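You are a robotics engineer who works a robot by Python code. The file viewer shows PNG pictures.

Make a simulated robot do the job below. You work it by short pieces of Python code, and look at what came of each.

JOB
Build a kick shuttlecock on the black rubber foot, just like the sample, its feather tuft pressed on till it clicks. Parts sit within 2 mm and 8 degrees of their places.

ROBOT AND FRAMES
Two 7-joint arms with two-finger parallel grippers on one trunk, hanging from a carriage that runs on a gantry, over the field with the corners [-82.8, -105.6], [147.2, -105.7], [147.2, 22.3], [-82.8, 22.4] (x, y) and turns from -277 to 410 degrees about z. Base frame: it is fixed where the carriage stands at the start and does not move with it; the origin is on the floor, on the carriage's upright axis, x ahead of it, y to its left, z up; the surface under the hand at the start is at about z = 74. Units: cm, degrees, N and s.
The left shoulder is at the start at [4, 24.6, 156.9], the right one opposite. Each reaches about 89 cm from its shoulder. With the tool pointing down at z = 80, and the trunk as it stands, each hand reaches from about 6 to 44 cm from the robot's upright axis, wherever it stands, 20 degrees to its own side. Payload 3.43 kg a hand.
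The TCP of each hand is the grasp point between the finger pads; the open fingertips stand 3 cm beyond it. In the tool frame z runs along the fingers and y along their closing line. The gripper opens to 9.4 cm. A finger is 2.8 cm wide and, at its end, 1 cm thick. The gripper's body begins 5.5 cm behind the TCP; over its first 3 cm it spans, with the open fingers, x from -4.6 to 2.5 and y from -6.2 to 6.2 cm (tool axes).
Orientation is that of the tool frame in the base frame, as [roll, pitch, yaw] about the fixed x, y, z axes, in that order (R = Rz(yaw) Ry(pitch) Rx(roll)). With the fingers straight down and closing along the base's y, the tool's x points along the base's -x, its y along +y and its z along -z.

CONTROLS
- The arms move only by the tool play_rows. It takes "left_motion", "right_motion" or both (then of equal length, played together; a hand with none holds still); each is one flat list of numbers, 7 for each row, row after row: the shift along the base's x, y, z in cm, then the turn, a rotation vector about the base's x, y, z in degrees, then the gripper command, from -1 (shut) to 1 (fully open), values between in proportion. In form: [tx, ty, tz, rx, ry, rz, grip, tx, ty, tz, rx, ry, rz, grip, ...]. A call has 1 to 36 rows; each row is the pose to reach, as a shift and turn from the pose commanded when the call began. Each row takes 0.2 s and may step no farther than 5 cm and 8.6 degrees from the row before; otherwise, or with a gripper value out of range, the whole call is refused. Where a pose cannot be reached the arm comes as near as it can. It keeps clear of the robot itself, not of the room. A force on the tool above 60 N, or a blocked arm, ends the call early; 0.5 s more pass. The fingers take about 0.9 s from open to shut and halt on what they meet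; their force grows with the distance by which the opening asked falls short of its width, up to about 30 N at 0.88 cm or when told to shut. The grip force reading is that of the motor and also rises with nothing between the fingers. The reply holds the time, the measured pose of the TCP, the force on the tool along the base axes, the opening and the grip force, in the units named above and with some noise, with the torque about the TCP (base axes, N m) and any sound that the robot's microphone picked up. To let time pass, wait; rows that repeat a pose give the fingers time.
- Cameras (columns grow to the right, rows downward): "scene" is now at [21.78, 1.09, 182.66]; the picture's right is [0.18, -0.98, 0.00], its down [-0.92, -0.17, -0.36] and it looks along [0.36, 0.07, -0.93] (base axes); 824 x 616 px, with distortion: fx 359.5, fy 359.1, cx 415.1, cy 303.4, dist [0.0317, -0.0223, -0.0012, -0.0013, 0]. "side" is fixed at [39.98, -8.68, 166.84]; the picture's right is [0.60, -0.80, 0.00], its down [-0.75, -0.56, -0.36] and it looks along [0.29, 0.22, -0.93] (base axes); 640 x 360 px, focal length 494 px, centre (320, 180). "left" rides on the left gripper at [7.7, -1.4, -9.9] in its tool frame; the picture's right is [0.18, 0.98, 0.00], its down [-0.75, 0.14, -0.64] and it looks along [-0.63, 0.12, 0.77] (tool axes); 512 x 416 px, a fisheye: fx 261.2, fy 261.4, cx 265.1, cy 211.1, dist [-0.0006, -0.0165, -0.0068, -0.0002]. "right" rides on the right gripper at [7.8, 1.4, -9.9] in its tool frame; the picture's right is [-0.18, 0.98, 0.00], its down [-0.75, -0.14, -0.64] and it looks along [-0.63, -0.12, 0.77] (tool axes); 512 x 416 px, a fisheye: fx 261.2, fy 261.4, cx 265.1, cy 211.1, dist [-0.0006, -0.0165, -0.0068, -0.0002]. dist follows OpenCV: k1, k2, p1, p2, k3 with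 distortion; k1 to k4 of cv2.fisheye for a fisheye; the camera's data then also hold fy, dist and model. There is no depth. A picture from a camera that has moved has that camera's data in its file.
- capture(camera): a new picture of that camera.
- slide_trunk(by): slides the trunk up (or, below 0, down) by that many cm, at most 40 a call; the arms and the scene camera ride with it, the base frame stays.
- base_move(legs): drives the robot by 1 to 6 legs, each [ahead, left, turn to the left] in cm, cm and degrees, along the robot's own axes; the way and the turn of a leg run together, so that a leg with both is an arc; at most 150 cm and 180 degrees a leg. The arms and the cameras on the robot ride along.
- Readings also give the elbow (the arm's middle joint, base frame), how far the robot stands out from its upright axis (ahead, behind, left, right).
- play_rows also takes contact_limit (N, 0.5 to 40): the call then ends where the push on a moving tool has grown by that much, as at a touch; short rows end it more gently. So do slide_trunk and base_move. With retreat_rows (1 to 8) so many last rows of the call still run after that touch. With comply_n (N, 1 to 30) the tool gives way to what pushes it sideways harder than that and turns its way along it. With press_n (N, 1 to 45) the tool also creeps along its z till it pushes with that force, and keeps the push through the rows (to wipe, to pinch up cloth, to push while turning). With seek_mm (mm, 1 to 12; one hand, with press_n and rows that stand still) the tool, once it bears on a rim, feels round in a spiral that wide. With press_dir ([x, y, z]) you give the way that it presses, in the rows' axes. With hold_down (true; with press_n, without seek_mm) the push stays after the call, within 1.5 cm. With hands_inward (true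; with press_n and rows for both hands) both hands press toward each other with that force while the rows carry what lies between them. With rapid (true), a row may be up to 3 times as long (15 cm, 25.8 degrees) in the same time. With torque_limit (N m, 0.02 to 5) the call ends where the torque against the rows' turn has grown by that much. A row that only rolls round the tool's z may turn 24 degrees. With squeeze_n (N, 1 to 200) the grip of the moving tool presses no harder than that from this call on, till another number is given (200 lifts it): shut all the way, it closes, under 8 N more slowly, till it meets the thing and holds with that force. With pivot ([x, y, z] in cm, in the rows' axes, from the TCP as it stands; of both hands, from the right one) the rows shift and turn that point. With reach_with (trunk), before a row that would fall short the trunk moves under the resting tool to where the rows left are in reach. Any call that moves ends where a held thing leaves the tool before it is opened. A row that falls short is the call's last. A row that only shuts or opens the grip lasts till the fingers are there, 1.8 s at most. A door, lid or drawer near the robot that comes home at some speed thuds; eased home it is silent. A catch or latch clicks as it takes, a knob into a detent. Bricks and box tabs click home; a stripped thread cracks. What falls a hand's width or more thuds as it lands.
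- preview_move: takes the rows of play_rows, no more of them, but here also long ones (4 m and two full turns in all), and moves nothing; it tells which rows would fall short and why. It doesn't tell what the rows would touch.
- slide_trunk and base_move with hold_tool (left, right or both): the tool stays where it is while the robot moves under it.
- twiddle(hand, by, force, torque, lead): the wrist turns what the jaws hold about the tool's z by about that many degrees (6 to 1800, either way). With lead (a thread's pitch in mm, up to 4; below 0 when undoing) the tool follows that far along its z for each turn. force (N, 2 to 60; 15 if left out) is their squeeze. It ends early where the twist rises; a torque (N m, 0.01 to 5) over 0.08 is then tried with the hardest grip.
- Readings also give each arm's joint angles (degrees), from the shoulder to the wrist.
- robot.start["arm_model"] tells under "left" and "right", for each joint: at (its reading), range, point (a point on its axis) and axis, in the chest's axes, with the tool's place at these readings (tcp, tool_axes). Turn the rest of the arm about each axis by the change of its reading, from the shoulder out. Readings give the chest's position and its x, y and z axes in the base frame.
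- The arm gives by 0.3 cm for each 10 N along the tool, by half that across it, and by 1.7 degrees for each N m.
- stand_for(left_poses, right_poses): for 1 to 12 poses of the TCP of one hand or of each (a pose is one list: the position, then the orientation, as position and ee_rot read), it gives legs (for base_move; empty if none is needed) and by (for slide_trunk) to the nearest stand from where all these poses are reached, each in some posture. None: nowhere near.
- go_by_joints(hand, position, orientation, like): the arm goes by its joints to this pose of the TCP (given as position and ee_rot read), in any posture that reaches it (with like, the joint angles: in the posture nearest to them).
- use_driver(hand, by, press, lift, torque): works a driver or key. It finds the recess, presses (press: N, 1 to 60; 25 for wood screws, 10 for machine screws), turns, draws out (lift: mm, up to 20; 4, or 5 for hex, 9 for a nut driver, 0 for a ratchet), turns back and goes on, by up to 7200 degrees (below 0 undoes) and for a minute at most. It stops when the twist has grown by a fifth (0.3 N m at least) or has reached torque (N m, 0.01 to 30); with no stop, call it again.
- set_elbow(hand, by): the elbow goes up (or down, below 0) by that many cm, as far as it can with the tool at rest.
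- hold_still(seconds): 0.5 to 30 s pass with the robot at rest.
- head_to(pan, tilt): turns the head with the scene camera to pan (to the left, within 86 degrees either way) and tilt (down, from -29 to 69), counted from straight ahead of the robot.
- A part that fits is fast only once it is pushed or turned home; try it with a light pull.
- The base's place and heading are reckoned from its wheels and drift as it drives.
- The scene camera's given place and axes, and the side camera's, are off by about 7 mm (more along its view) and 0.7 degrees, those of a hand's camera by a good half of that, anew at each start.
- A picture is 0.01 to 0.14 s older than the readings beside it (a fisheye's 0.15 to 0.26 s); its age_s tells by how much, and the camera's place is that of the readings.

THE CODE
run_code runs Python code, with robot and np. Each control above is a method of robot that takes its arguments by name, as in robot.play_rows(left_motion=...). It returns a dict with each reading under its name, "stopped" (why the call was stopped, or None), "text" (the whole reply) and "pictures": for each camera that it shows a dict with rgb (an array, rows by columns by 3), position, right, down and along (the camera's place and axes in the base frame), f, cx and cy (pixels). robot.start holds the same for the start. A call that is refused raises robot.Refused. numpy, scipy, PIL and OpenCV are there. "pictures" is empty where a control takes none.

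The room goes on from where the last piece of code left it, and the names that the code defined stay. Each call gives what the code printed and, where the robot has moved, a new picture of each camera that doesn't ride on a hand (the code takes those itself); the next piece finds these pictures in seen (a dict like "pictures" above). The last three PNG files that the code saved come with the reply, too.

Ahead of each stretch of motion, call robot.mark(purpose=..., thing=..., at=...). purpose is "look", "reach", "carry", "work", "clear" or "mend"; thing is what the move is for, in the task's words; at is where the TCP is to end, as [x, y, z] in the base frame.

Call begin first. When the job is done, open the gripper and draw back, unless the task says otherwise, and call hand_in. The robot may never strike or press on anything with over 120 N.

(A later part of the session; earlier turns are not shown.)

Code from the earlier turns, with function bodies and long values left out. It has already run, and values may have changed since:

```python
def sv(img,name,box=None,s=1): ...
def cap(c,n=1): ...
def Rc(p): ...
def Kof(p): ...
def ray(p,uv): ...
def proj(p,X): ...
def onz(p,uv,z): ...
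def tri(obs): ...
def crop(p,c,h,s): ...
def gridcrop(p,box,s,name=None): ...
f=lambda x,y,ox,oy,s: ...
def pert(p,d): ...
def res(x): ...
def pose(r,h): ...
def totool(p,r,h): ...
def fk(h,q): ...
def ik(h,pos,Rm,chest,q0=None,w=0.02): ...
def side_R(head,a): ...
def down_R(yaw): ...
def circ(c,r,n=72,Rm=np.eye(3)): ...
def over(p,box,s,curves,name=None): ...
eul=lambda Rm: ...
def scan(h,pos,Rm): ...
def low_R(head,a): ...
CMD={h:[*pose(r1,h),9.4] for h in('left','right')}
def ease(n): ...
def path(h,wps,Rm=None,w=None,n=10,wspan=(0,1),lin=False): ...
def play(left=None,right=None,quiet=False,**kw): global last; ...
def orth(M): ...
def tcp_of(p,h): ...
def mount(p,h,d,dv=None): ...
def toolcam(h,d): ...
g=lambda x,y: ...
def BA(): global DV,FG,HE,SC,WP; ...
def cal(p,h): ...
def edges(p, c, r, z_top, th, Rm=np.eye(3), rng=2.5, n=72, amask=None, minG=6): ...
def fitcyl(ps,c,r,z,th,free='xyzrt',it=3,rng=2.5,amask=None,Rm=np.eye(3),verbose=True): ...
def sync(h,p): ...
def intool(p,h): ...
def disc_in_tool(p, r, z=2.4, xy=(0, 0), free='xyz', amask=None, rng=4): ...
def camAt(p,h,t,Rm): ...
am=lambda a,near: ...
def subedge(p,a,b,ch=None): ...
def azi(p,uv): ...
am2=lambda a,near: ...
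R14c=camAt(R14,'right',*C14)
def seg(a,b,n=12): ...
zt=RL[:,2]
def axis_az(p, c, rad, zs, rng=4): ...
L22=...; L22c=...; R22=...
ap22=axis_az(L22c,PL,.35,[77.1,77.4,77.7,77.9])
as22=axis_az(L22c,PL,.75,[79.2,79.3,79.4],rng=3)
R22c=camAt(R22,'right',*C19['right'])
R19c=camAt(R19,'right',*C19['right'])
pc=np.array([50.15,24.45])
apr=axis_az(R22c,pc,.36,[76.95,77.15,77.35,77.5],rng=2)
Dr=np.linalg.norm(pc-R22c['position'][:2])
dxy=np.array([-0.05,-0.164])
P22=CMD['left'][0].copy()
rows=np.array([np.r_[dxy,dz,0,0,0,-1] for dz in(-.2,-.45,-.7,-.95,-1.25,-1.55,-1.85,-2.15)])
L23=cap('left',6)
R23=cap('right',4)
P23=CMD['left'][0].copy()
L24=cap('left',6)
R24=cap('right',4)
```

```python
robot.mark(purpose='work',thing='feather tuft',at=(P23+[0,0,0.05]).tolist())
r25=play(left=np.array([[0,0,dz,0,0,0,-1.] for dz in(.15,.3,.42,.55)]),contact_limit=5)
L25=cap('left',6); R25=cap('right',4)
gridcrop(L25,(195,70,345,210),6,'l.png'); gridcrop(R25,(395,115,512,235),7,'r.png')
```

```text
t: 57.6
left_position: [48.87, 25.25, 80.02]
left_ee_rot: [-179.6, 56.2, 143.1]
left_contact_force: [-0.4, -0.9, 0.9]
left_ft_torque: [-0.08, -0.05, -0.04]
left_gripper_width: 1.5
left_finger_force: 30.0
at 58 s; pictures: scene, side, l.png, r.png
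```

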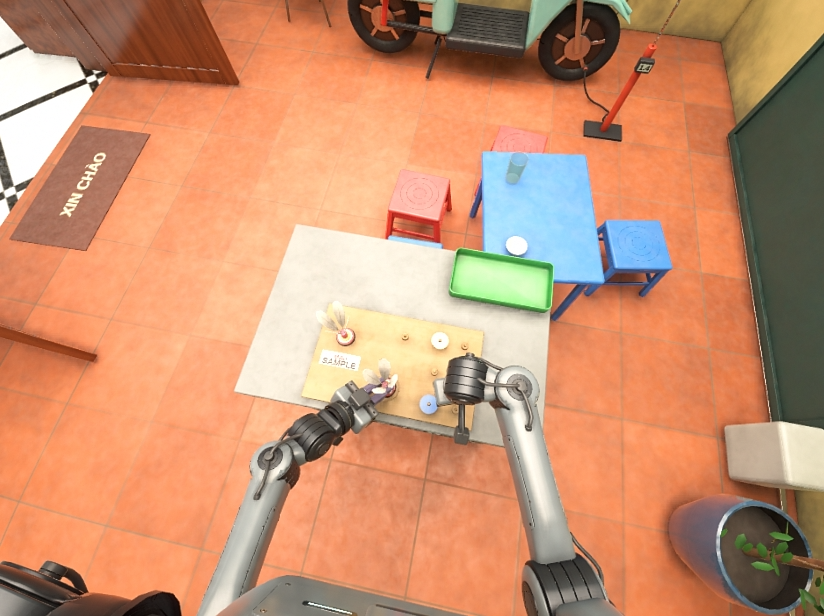

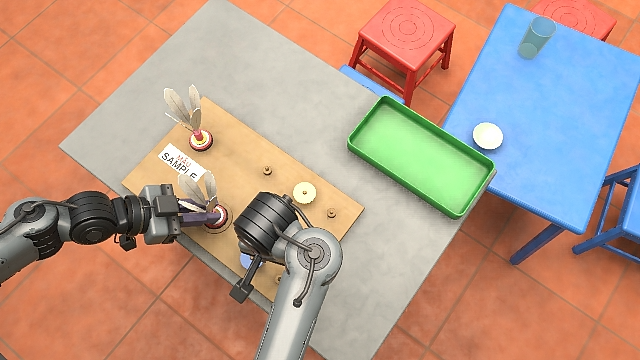

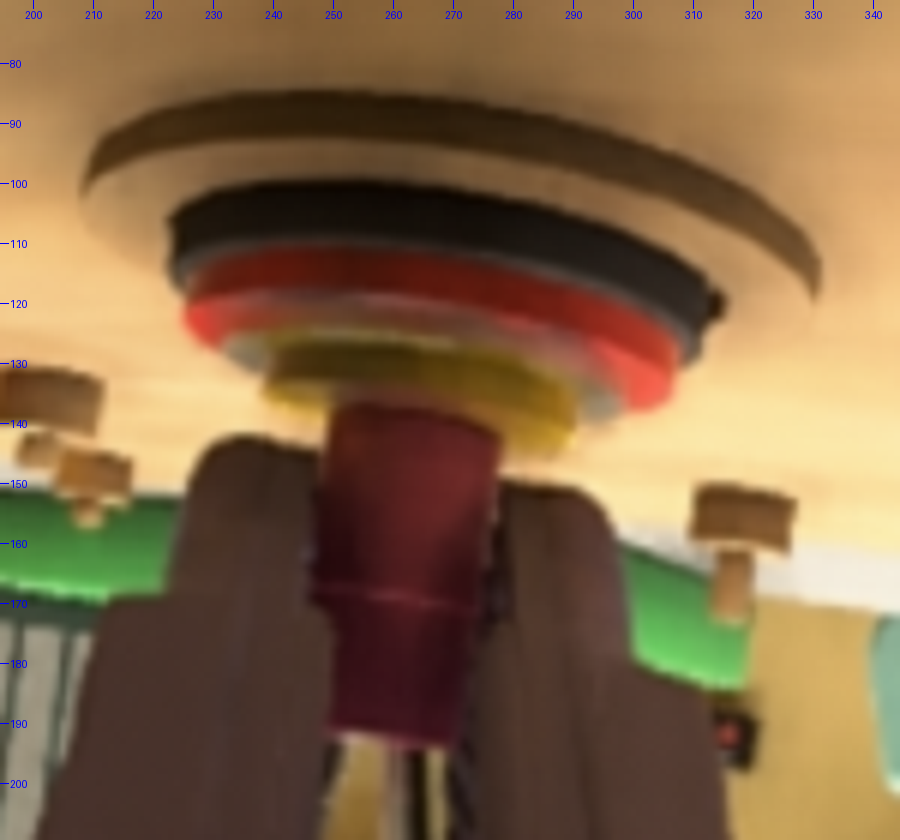

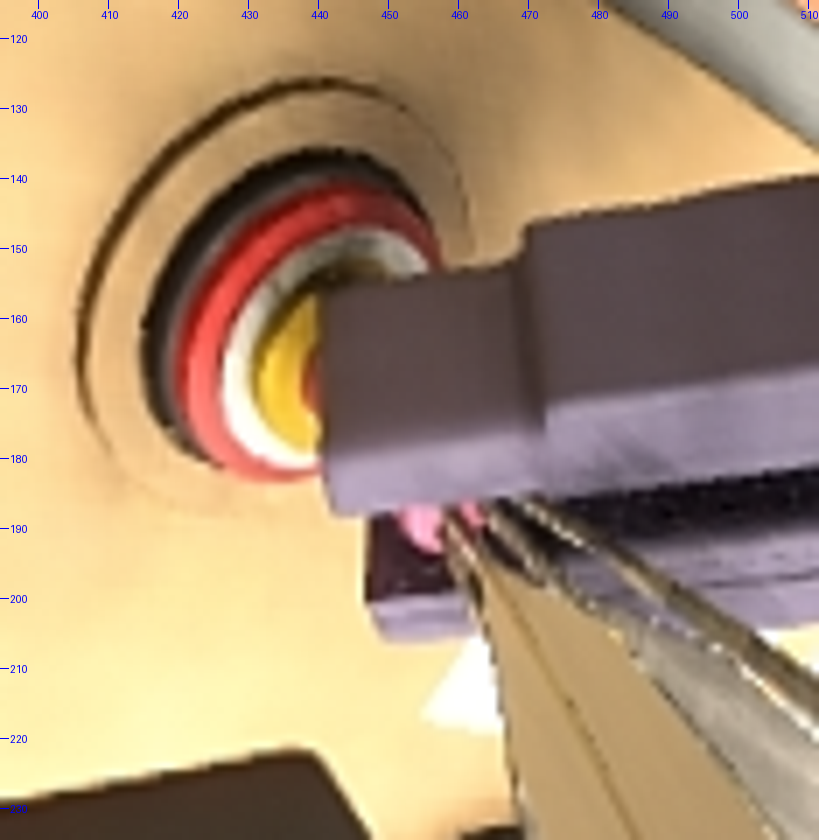

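```python
r26=play(left=np.array([[0,0,dz,0,0,0,-1.] for dz in(.13,.26)]),contact_limit=5)
L26=cap('left',6)
gridcrop(L26,(195,70,345,210),6,'l.png')
for nm,a,b in[('ring',(262,76),(261,88)),('red lower edge',(262,108),(261.5,114)),('sleeve',(264.5,135.5),(264,141))]:
    print(nm,[subedge(p,a,b).round(1) for p in(L24,L25,L26)])
```

```text
t: 58.5
left_position: [48.8, 25.31, 80.16]
left_ee_rot: [-179.7, 56.0, 143.1]
left_contact_force: [0.6, -0.2, -0.1]
left_ft_torque: [-0.06, 0.01, -0.02]
left_gripper_width: 1.5
left_finger_force: 30.7
ring [array([261.1,  86.3]), array([261.2,  85.2]), array([261.3,  84.2])]
red lower edge [array([261.9, 109.3]), array([261.9, 109.5]), array([261.9, 109.4])]
sleeve [array([264.3, 137.7]), array([264.3, 137.5]), array([264.3, 137.5])]
at 59 s; pictures: scene, side, l.png
```

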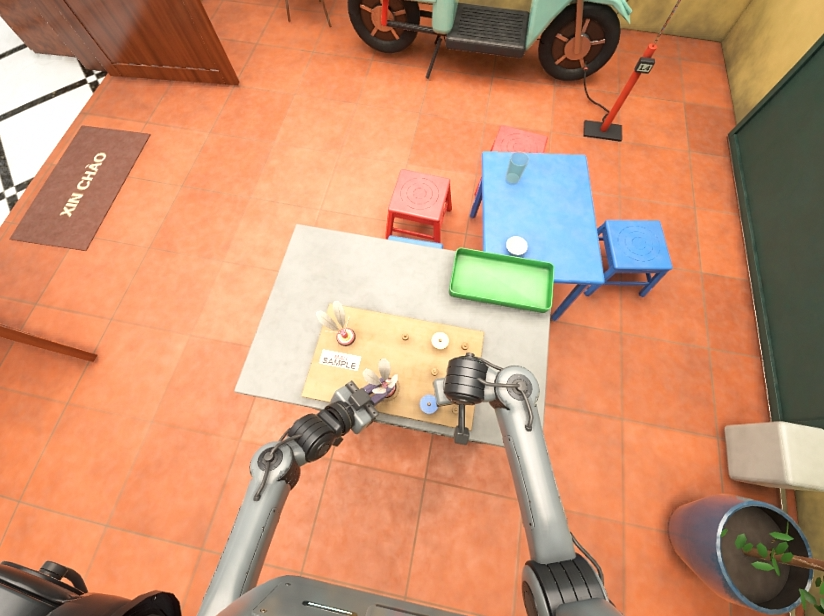

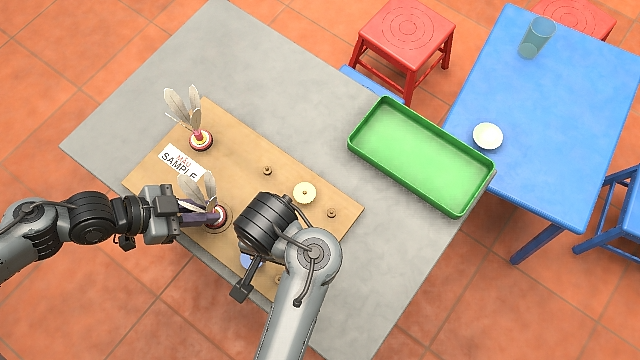

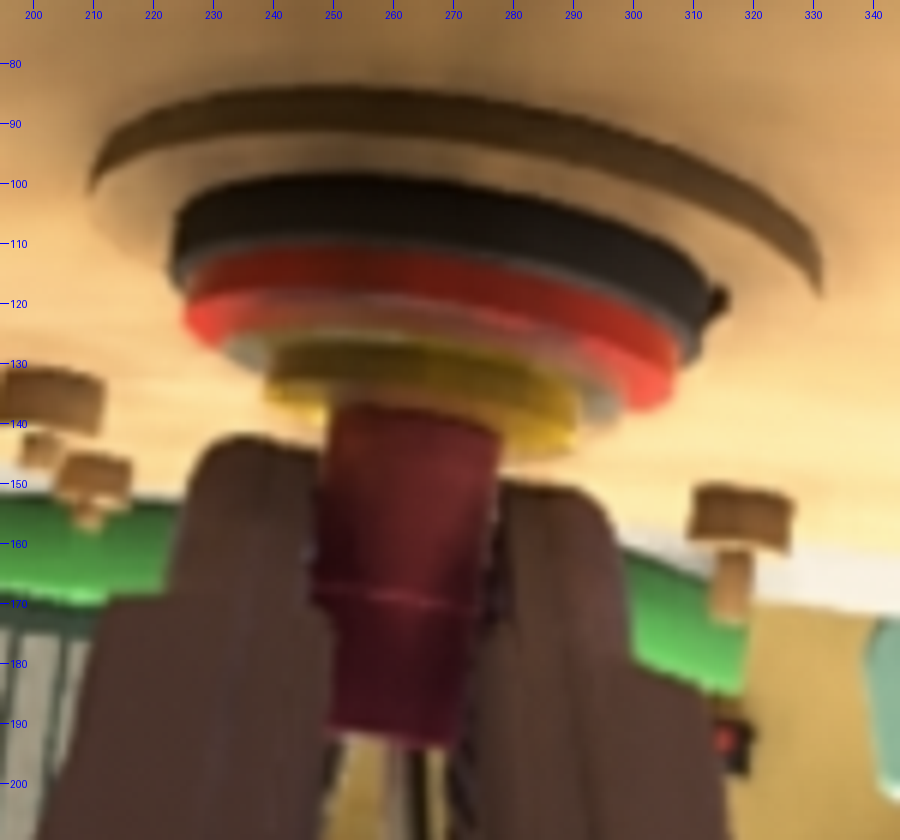

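```python
pl=pose(r26,'left')[0]
robot.mark(purpose='carry',thing='kick shuttlecock',at=(pl+[0,0,-.2]).tolist())
r27=play(left=np.array([[0,0,dz,0,0,0,-1.] for dz in(-.16,-.32)]),contact_limit=3)
L27=cap('left',3); print('ring',subedge(L27,(262,76),(261,90)))
robot.mark(purpose='clear',thing='kick shuttlecock',at=[41,31.5,89])
r28=play(left=np.array([[0,0,0,0,0,0,w/4.7-1] for w in(2.2,3.6,3.6)]))
L28=cap('left',4); gridcrop(L28,(195,70,345,210),6,'l.png')
```

```text
t: 59.7
left_position: [48.77, 25.35, 80.04]
left_ee_rot: [-179.7, 56.0, 143.1]
left_contact_force: [-0.2, -0.1, 0.3]
left_ft_torque: [-0.04, 0.0, -0.01]
left_gripper_width: 1.5
left_finger_force: 30.2
stopped in row 2 (left hand): the force on the tool changed by as much as was asked; the commanded pose now lies on the row's line, as far along as the tool got
ring [261.337  85.286]
t: 61.2
left_position: [48.76, 25.35, 80.03]
left_ee_rot: [-179.7, 56.0, 143.1]
left_contact_force: [0.4, 0.1, 0.1]
left_mean force: [-0.23, 0.19, 0.05]
left_ft_torque: [0.0, 0.0, 0.0]
left_gripper_width: 3.59
left_finger_force: 0.1
at 61 s; pictures: scene, side, l.png
```

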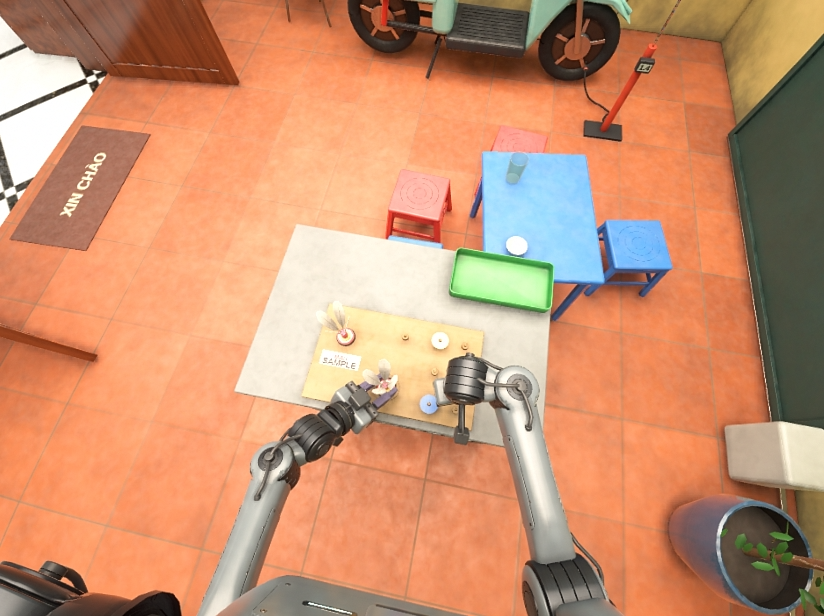

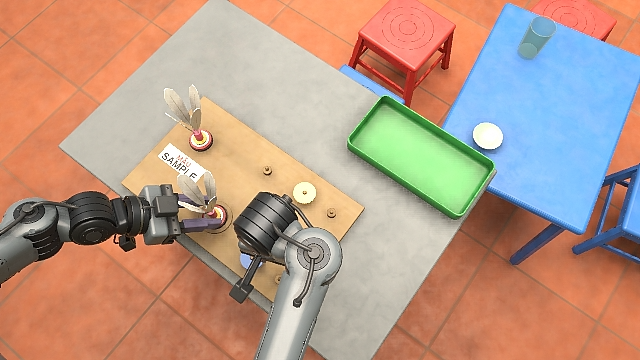

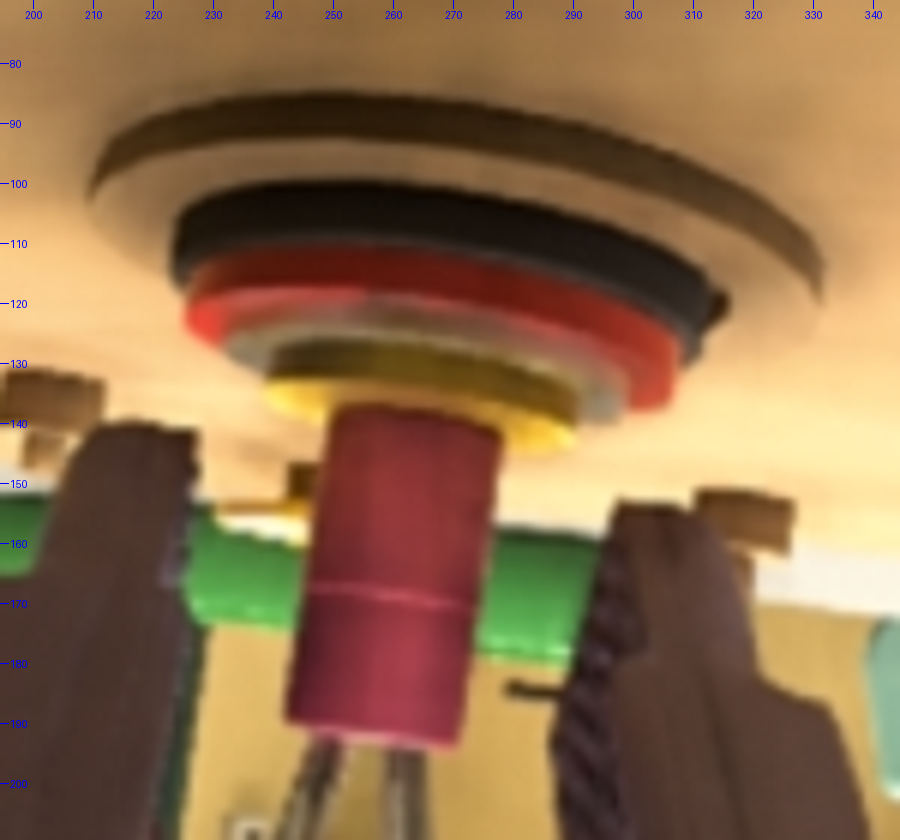

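```python
p0=CMD['left'][0].copy(); end=p0-12*zt+np.array([0,2,1.5])
robot.mark(purpose='clear',thing='kick shuttlecock',at=end.tolist())
ll_=path('left',[p0-6*zt,end],None,9.4,n=8,wspan=(.3,1)); rr_=path('right',[[50.5,2,92]],None,9.4,n=8)
pv=robot.preview_move(left_motion=ll_.ravel().tolist(),right_motion=rr_.ravel().tolist())['text']; print(pv)
if 'every row' in pv:
    r29=play(left=ll_,right=rr_)
    L29=cap('left',6); R29=cap('right',6); S29=cap('side',6)
    sv(L29['rgb'],'l.png',(150,40,450,270),4); sv(S29['rgb'],'s.png',(140,70,360,310),4); sv(R29['rgb'],'r.png',(380,110,512,290),6)
```

```text
right hand would fall short: row 8 (row 8: the arm would meet the robot's body; short by 0.6 cm and 0.0 degrees; another posture of the arm reaches the last pose; with reach_with the robot looks for a place from which the rows are in reach)
at 61 s; pictures: scene, side
```

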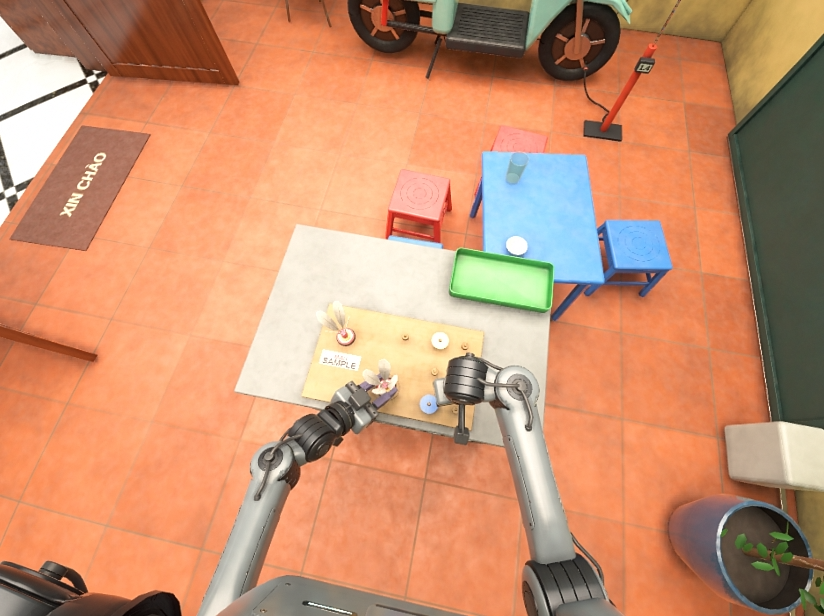

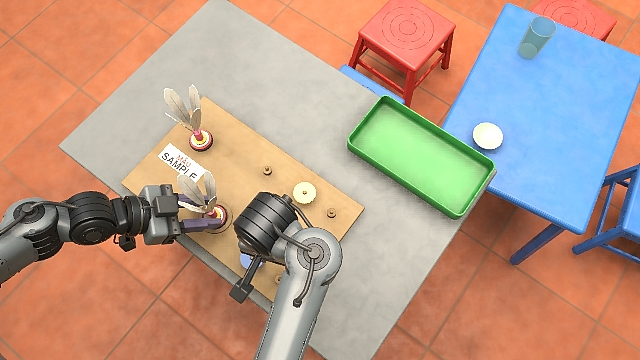

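```python
rr_=path('right',[[54,2,90]],None,9.4,n=8)
pv=robot.preview_move(left_motion=ll_.ravel().tolist(),right_motion=rr_.ravel().tolist())['text']; print(pv)
if 'every row' in pv:
    r29=play(left=ll_,right=rr_)
    L29=cap('left',6); R29=cap('right',6); S29=cap('side',6)
    sv(L29['rgb'],'l.png',(150,20,470,270),4); sv(S29['rgb'],'s.png',(140,70,360,310),4); sv(R29['rgb'],'r.png',(380,70,512,250),6)
```

```text
every row is in reach
t: 64.1
left_position: [40.76, 33.38, 88.01]
left_ee_rot: [-179.4, 55.9, 143.6]
left_contact_force: [0.4, -0.7, 0.0]
left_ft_torque: [-0.03, 0.01, 0.04]
left_gripper_width: 9.37
left_finger_force: 0.1
right_position: [53.94, 1.84, 89.94]
right_ee_rot: [179.2, 0.0, -160.1]
right_contact_force: [0.2, 0.9, 0.7]
right_ft_torque: [0.0, -0.02, -0.02]
right_gripper_width: 9.37
right_finger_force: 0.1
at 64 s; pictures: scene, side, l.png, s.png, r.png
```

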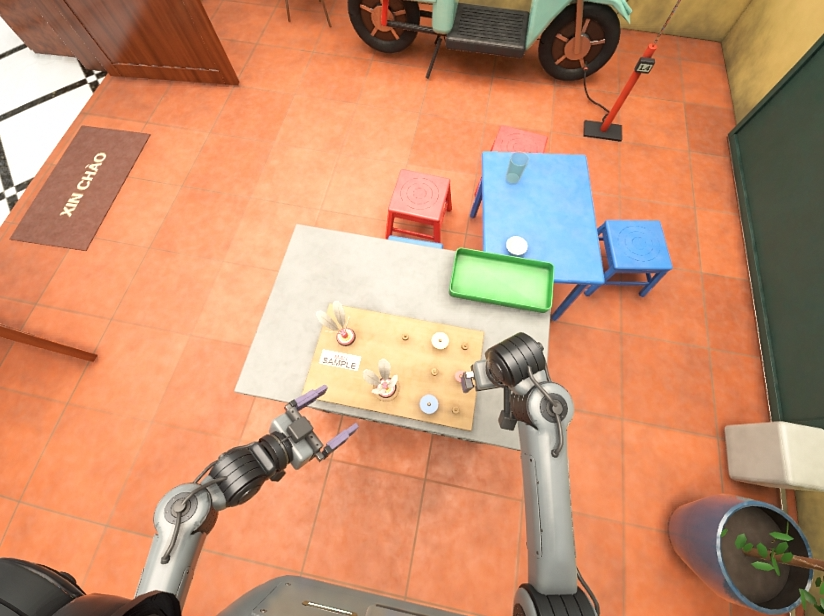

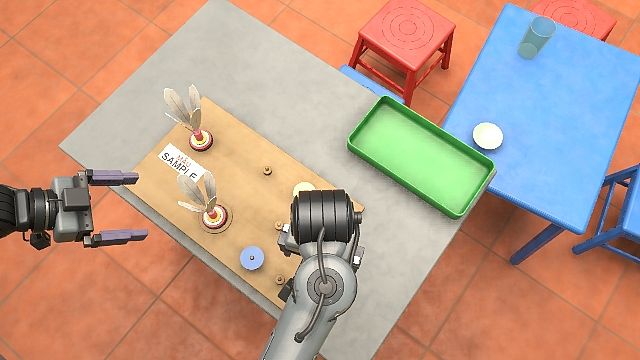

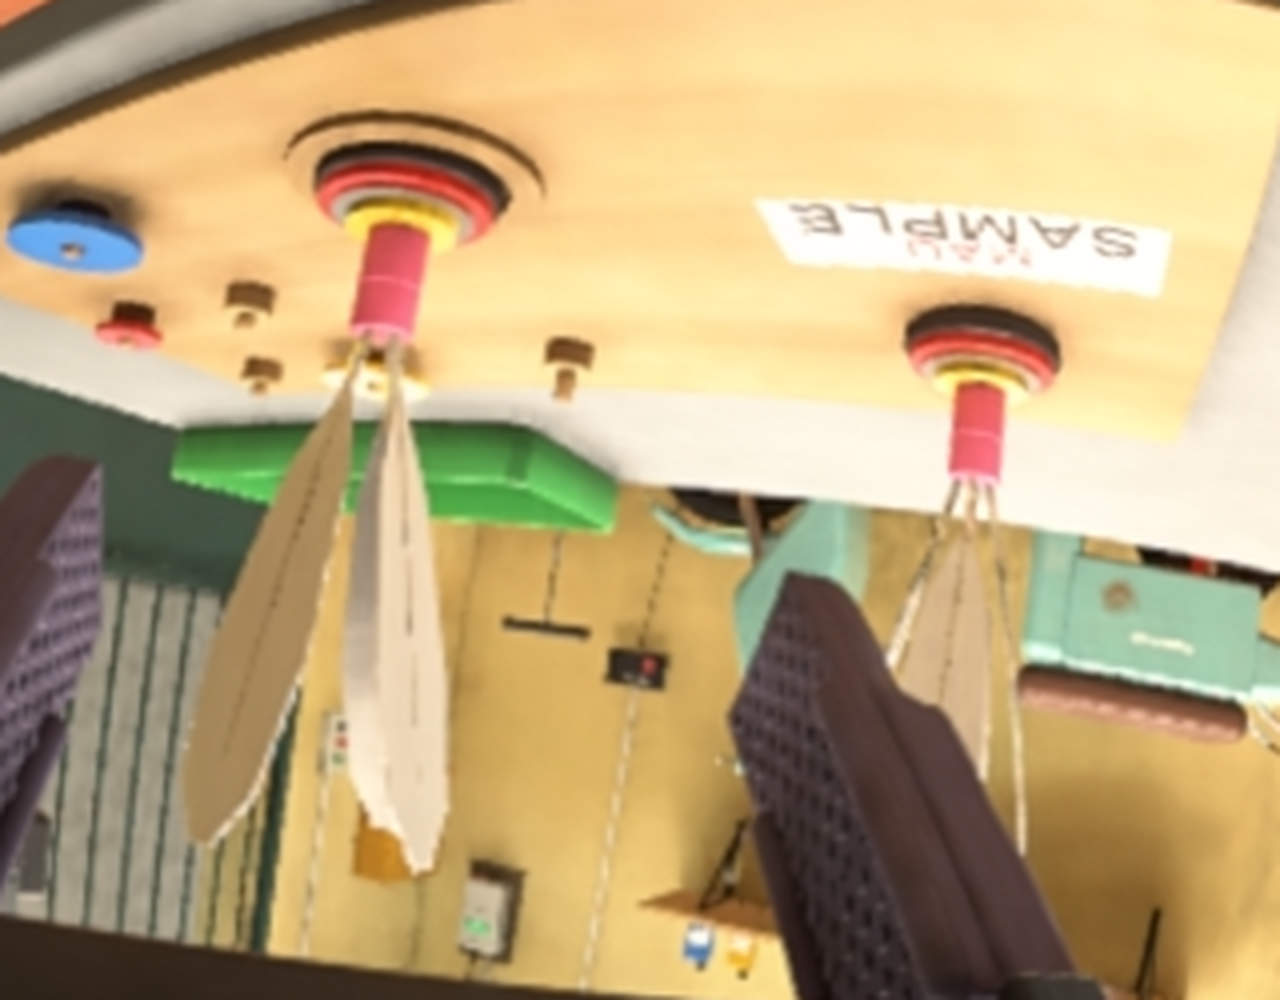

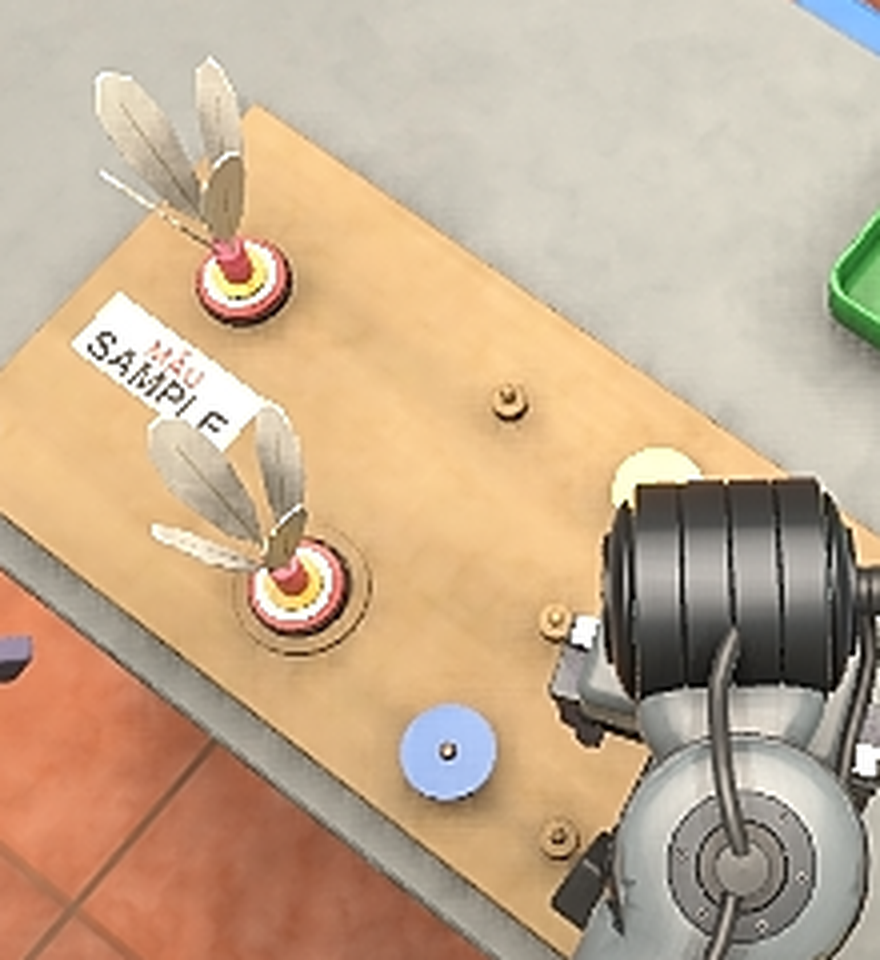

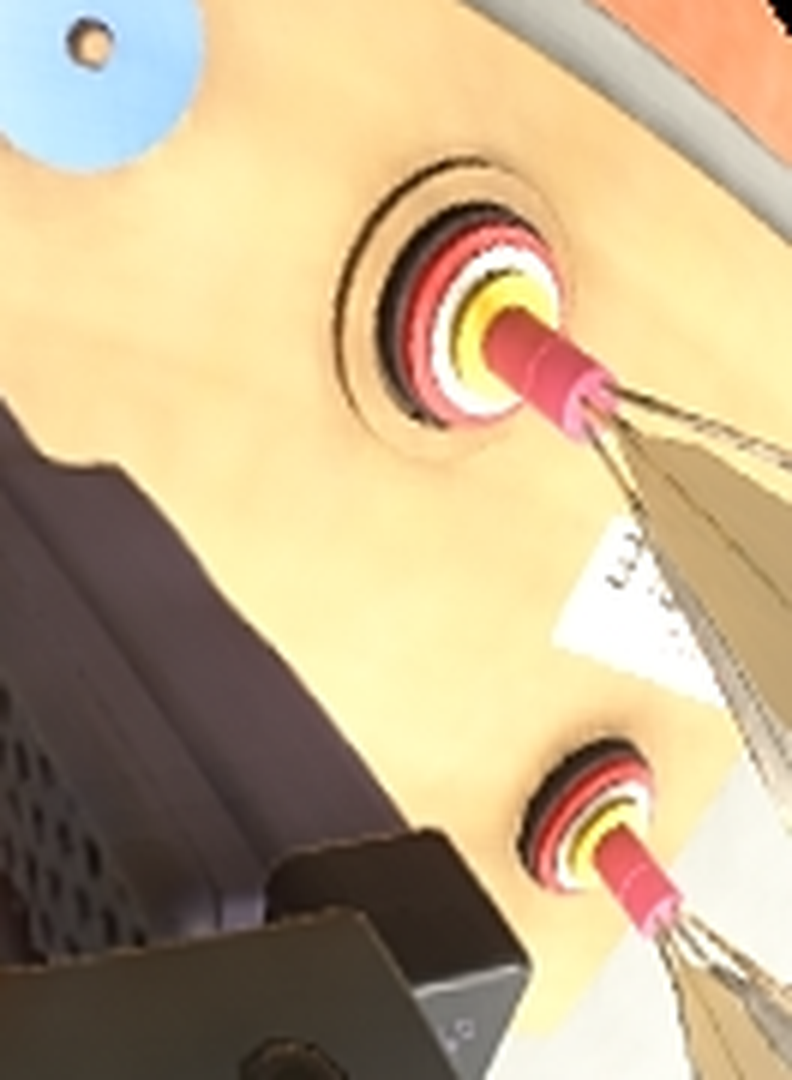

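```python
L29c=cal(L29,'left'); R29c=cal(R29,'right')
gl=lambda x,y:f(x,y,150,20,4); gr=lambda x,y:f(x,y,380,70,6)
for nm,a,b in[('built top',gl(381,336),gr(590,403)),('sample top',gl(973,478),gr(662,920))]:
    X,e=tri([(L29c,a),(R29c,b)]); print(nm,X,e)
    zs=[X[2]-d for d in(2.4,2.0,1.6,.8,.4)]
    axis_az(L29c,X,.75,zs,rng=2.5); axis_az(R29c,X,.75,zs,rng=2)
```

```text
built top [50.142 24.377 79.452] [array([-0.1, -0.1]), array([0.1, 0.2])]
D 24.78 left offset [ 0.002 -0.009 -0.     0.006 -0.001] dia [1.502 1.524 1.517 1.519 1.538]
D 24.07 left offset [ 0.003 -0.018  0.012 -0.026 -0.014] dia [1.512 1.537 1.487 1.524 1.57 ]
sample top [60.871 37.393 79.431] [array([0.2, 0.7]), array([-0.2, -0.4])]
D 30.25 left offset [-0.021 -0.009 -0.009  0.001 -0.019] dia [1.515 1.521 1.532 1.517 1.535]
D 39.36 left offset [0.089 0.07  0.049 0.074 0.067] dia [1.504 1.514 1.52  1.49  1.517]
at 64 s; pictures: none, as the robot has not moved
```

Request:
hand_in()

```text
Handed in.
```

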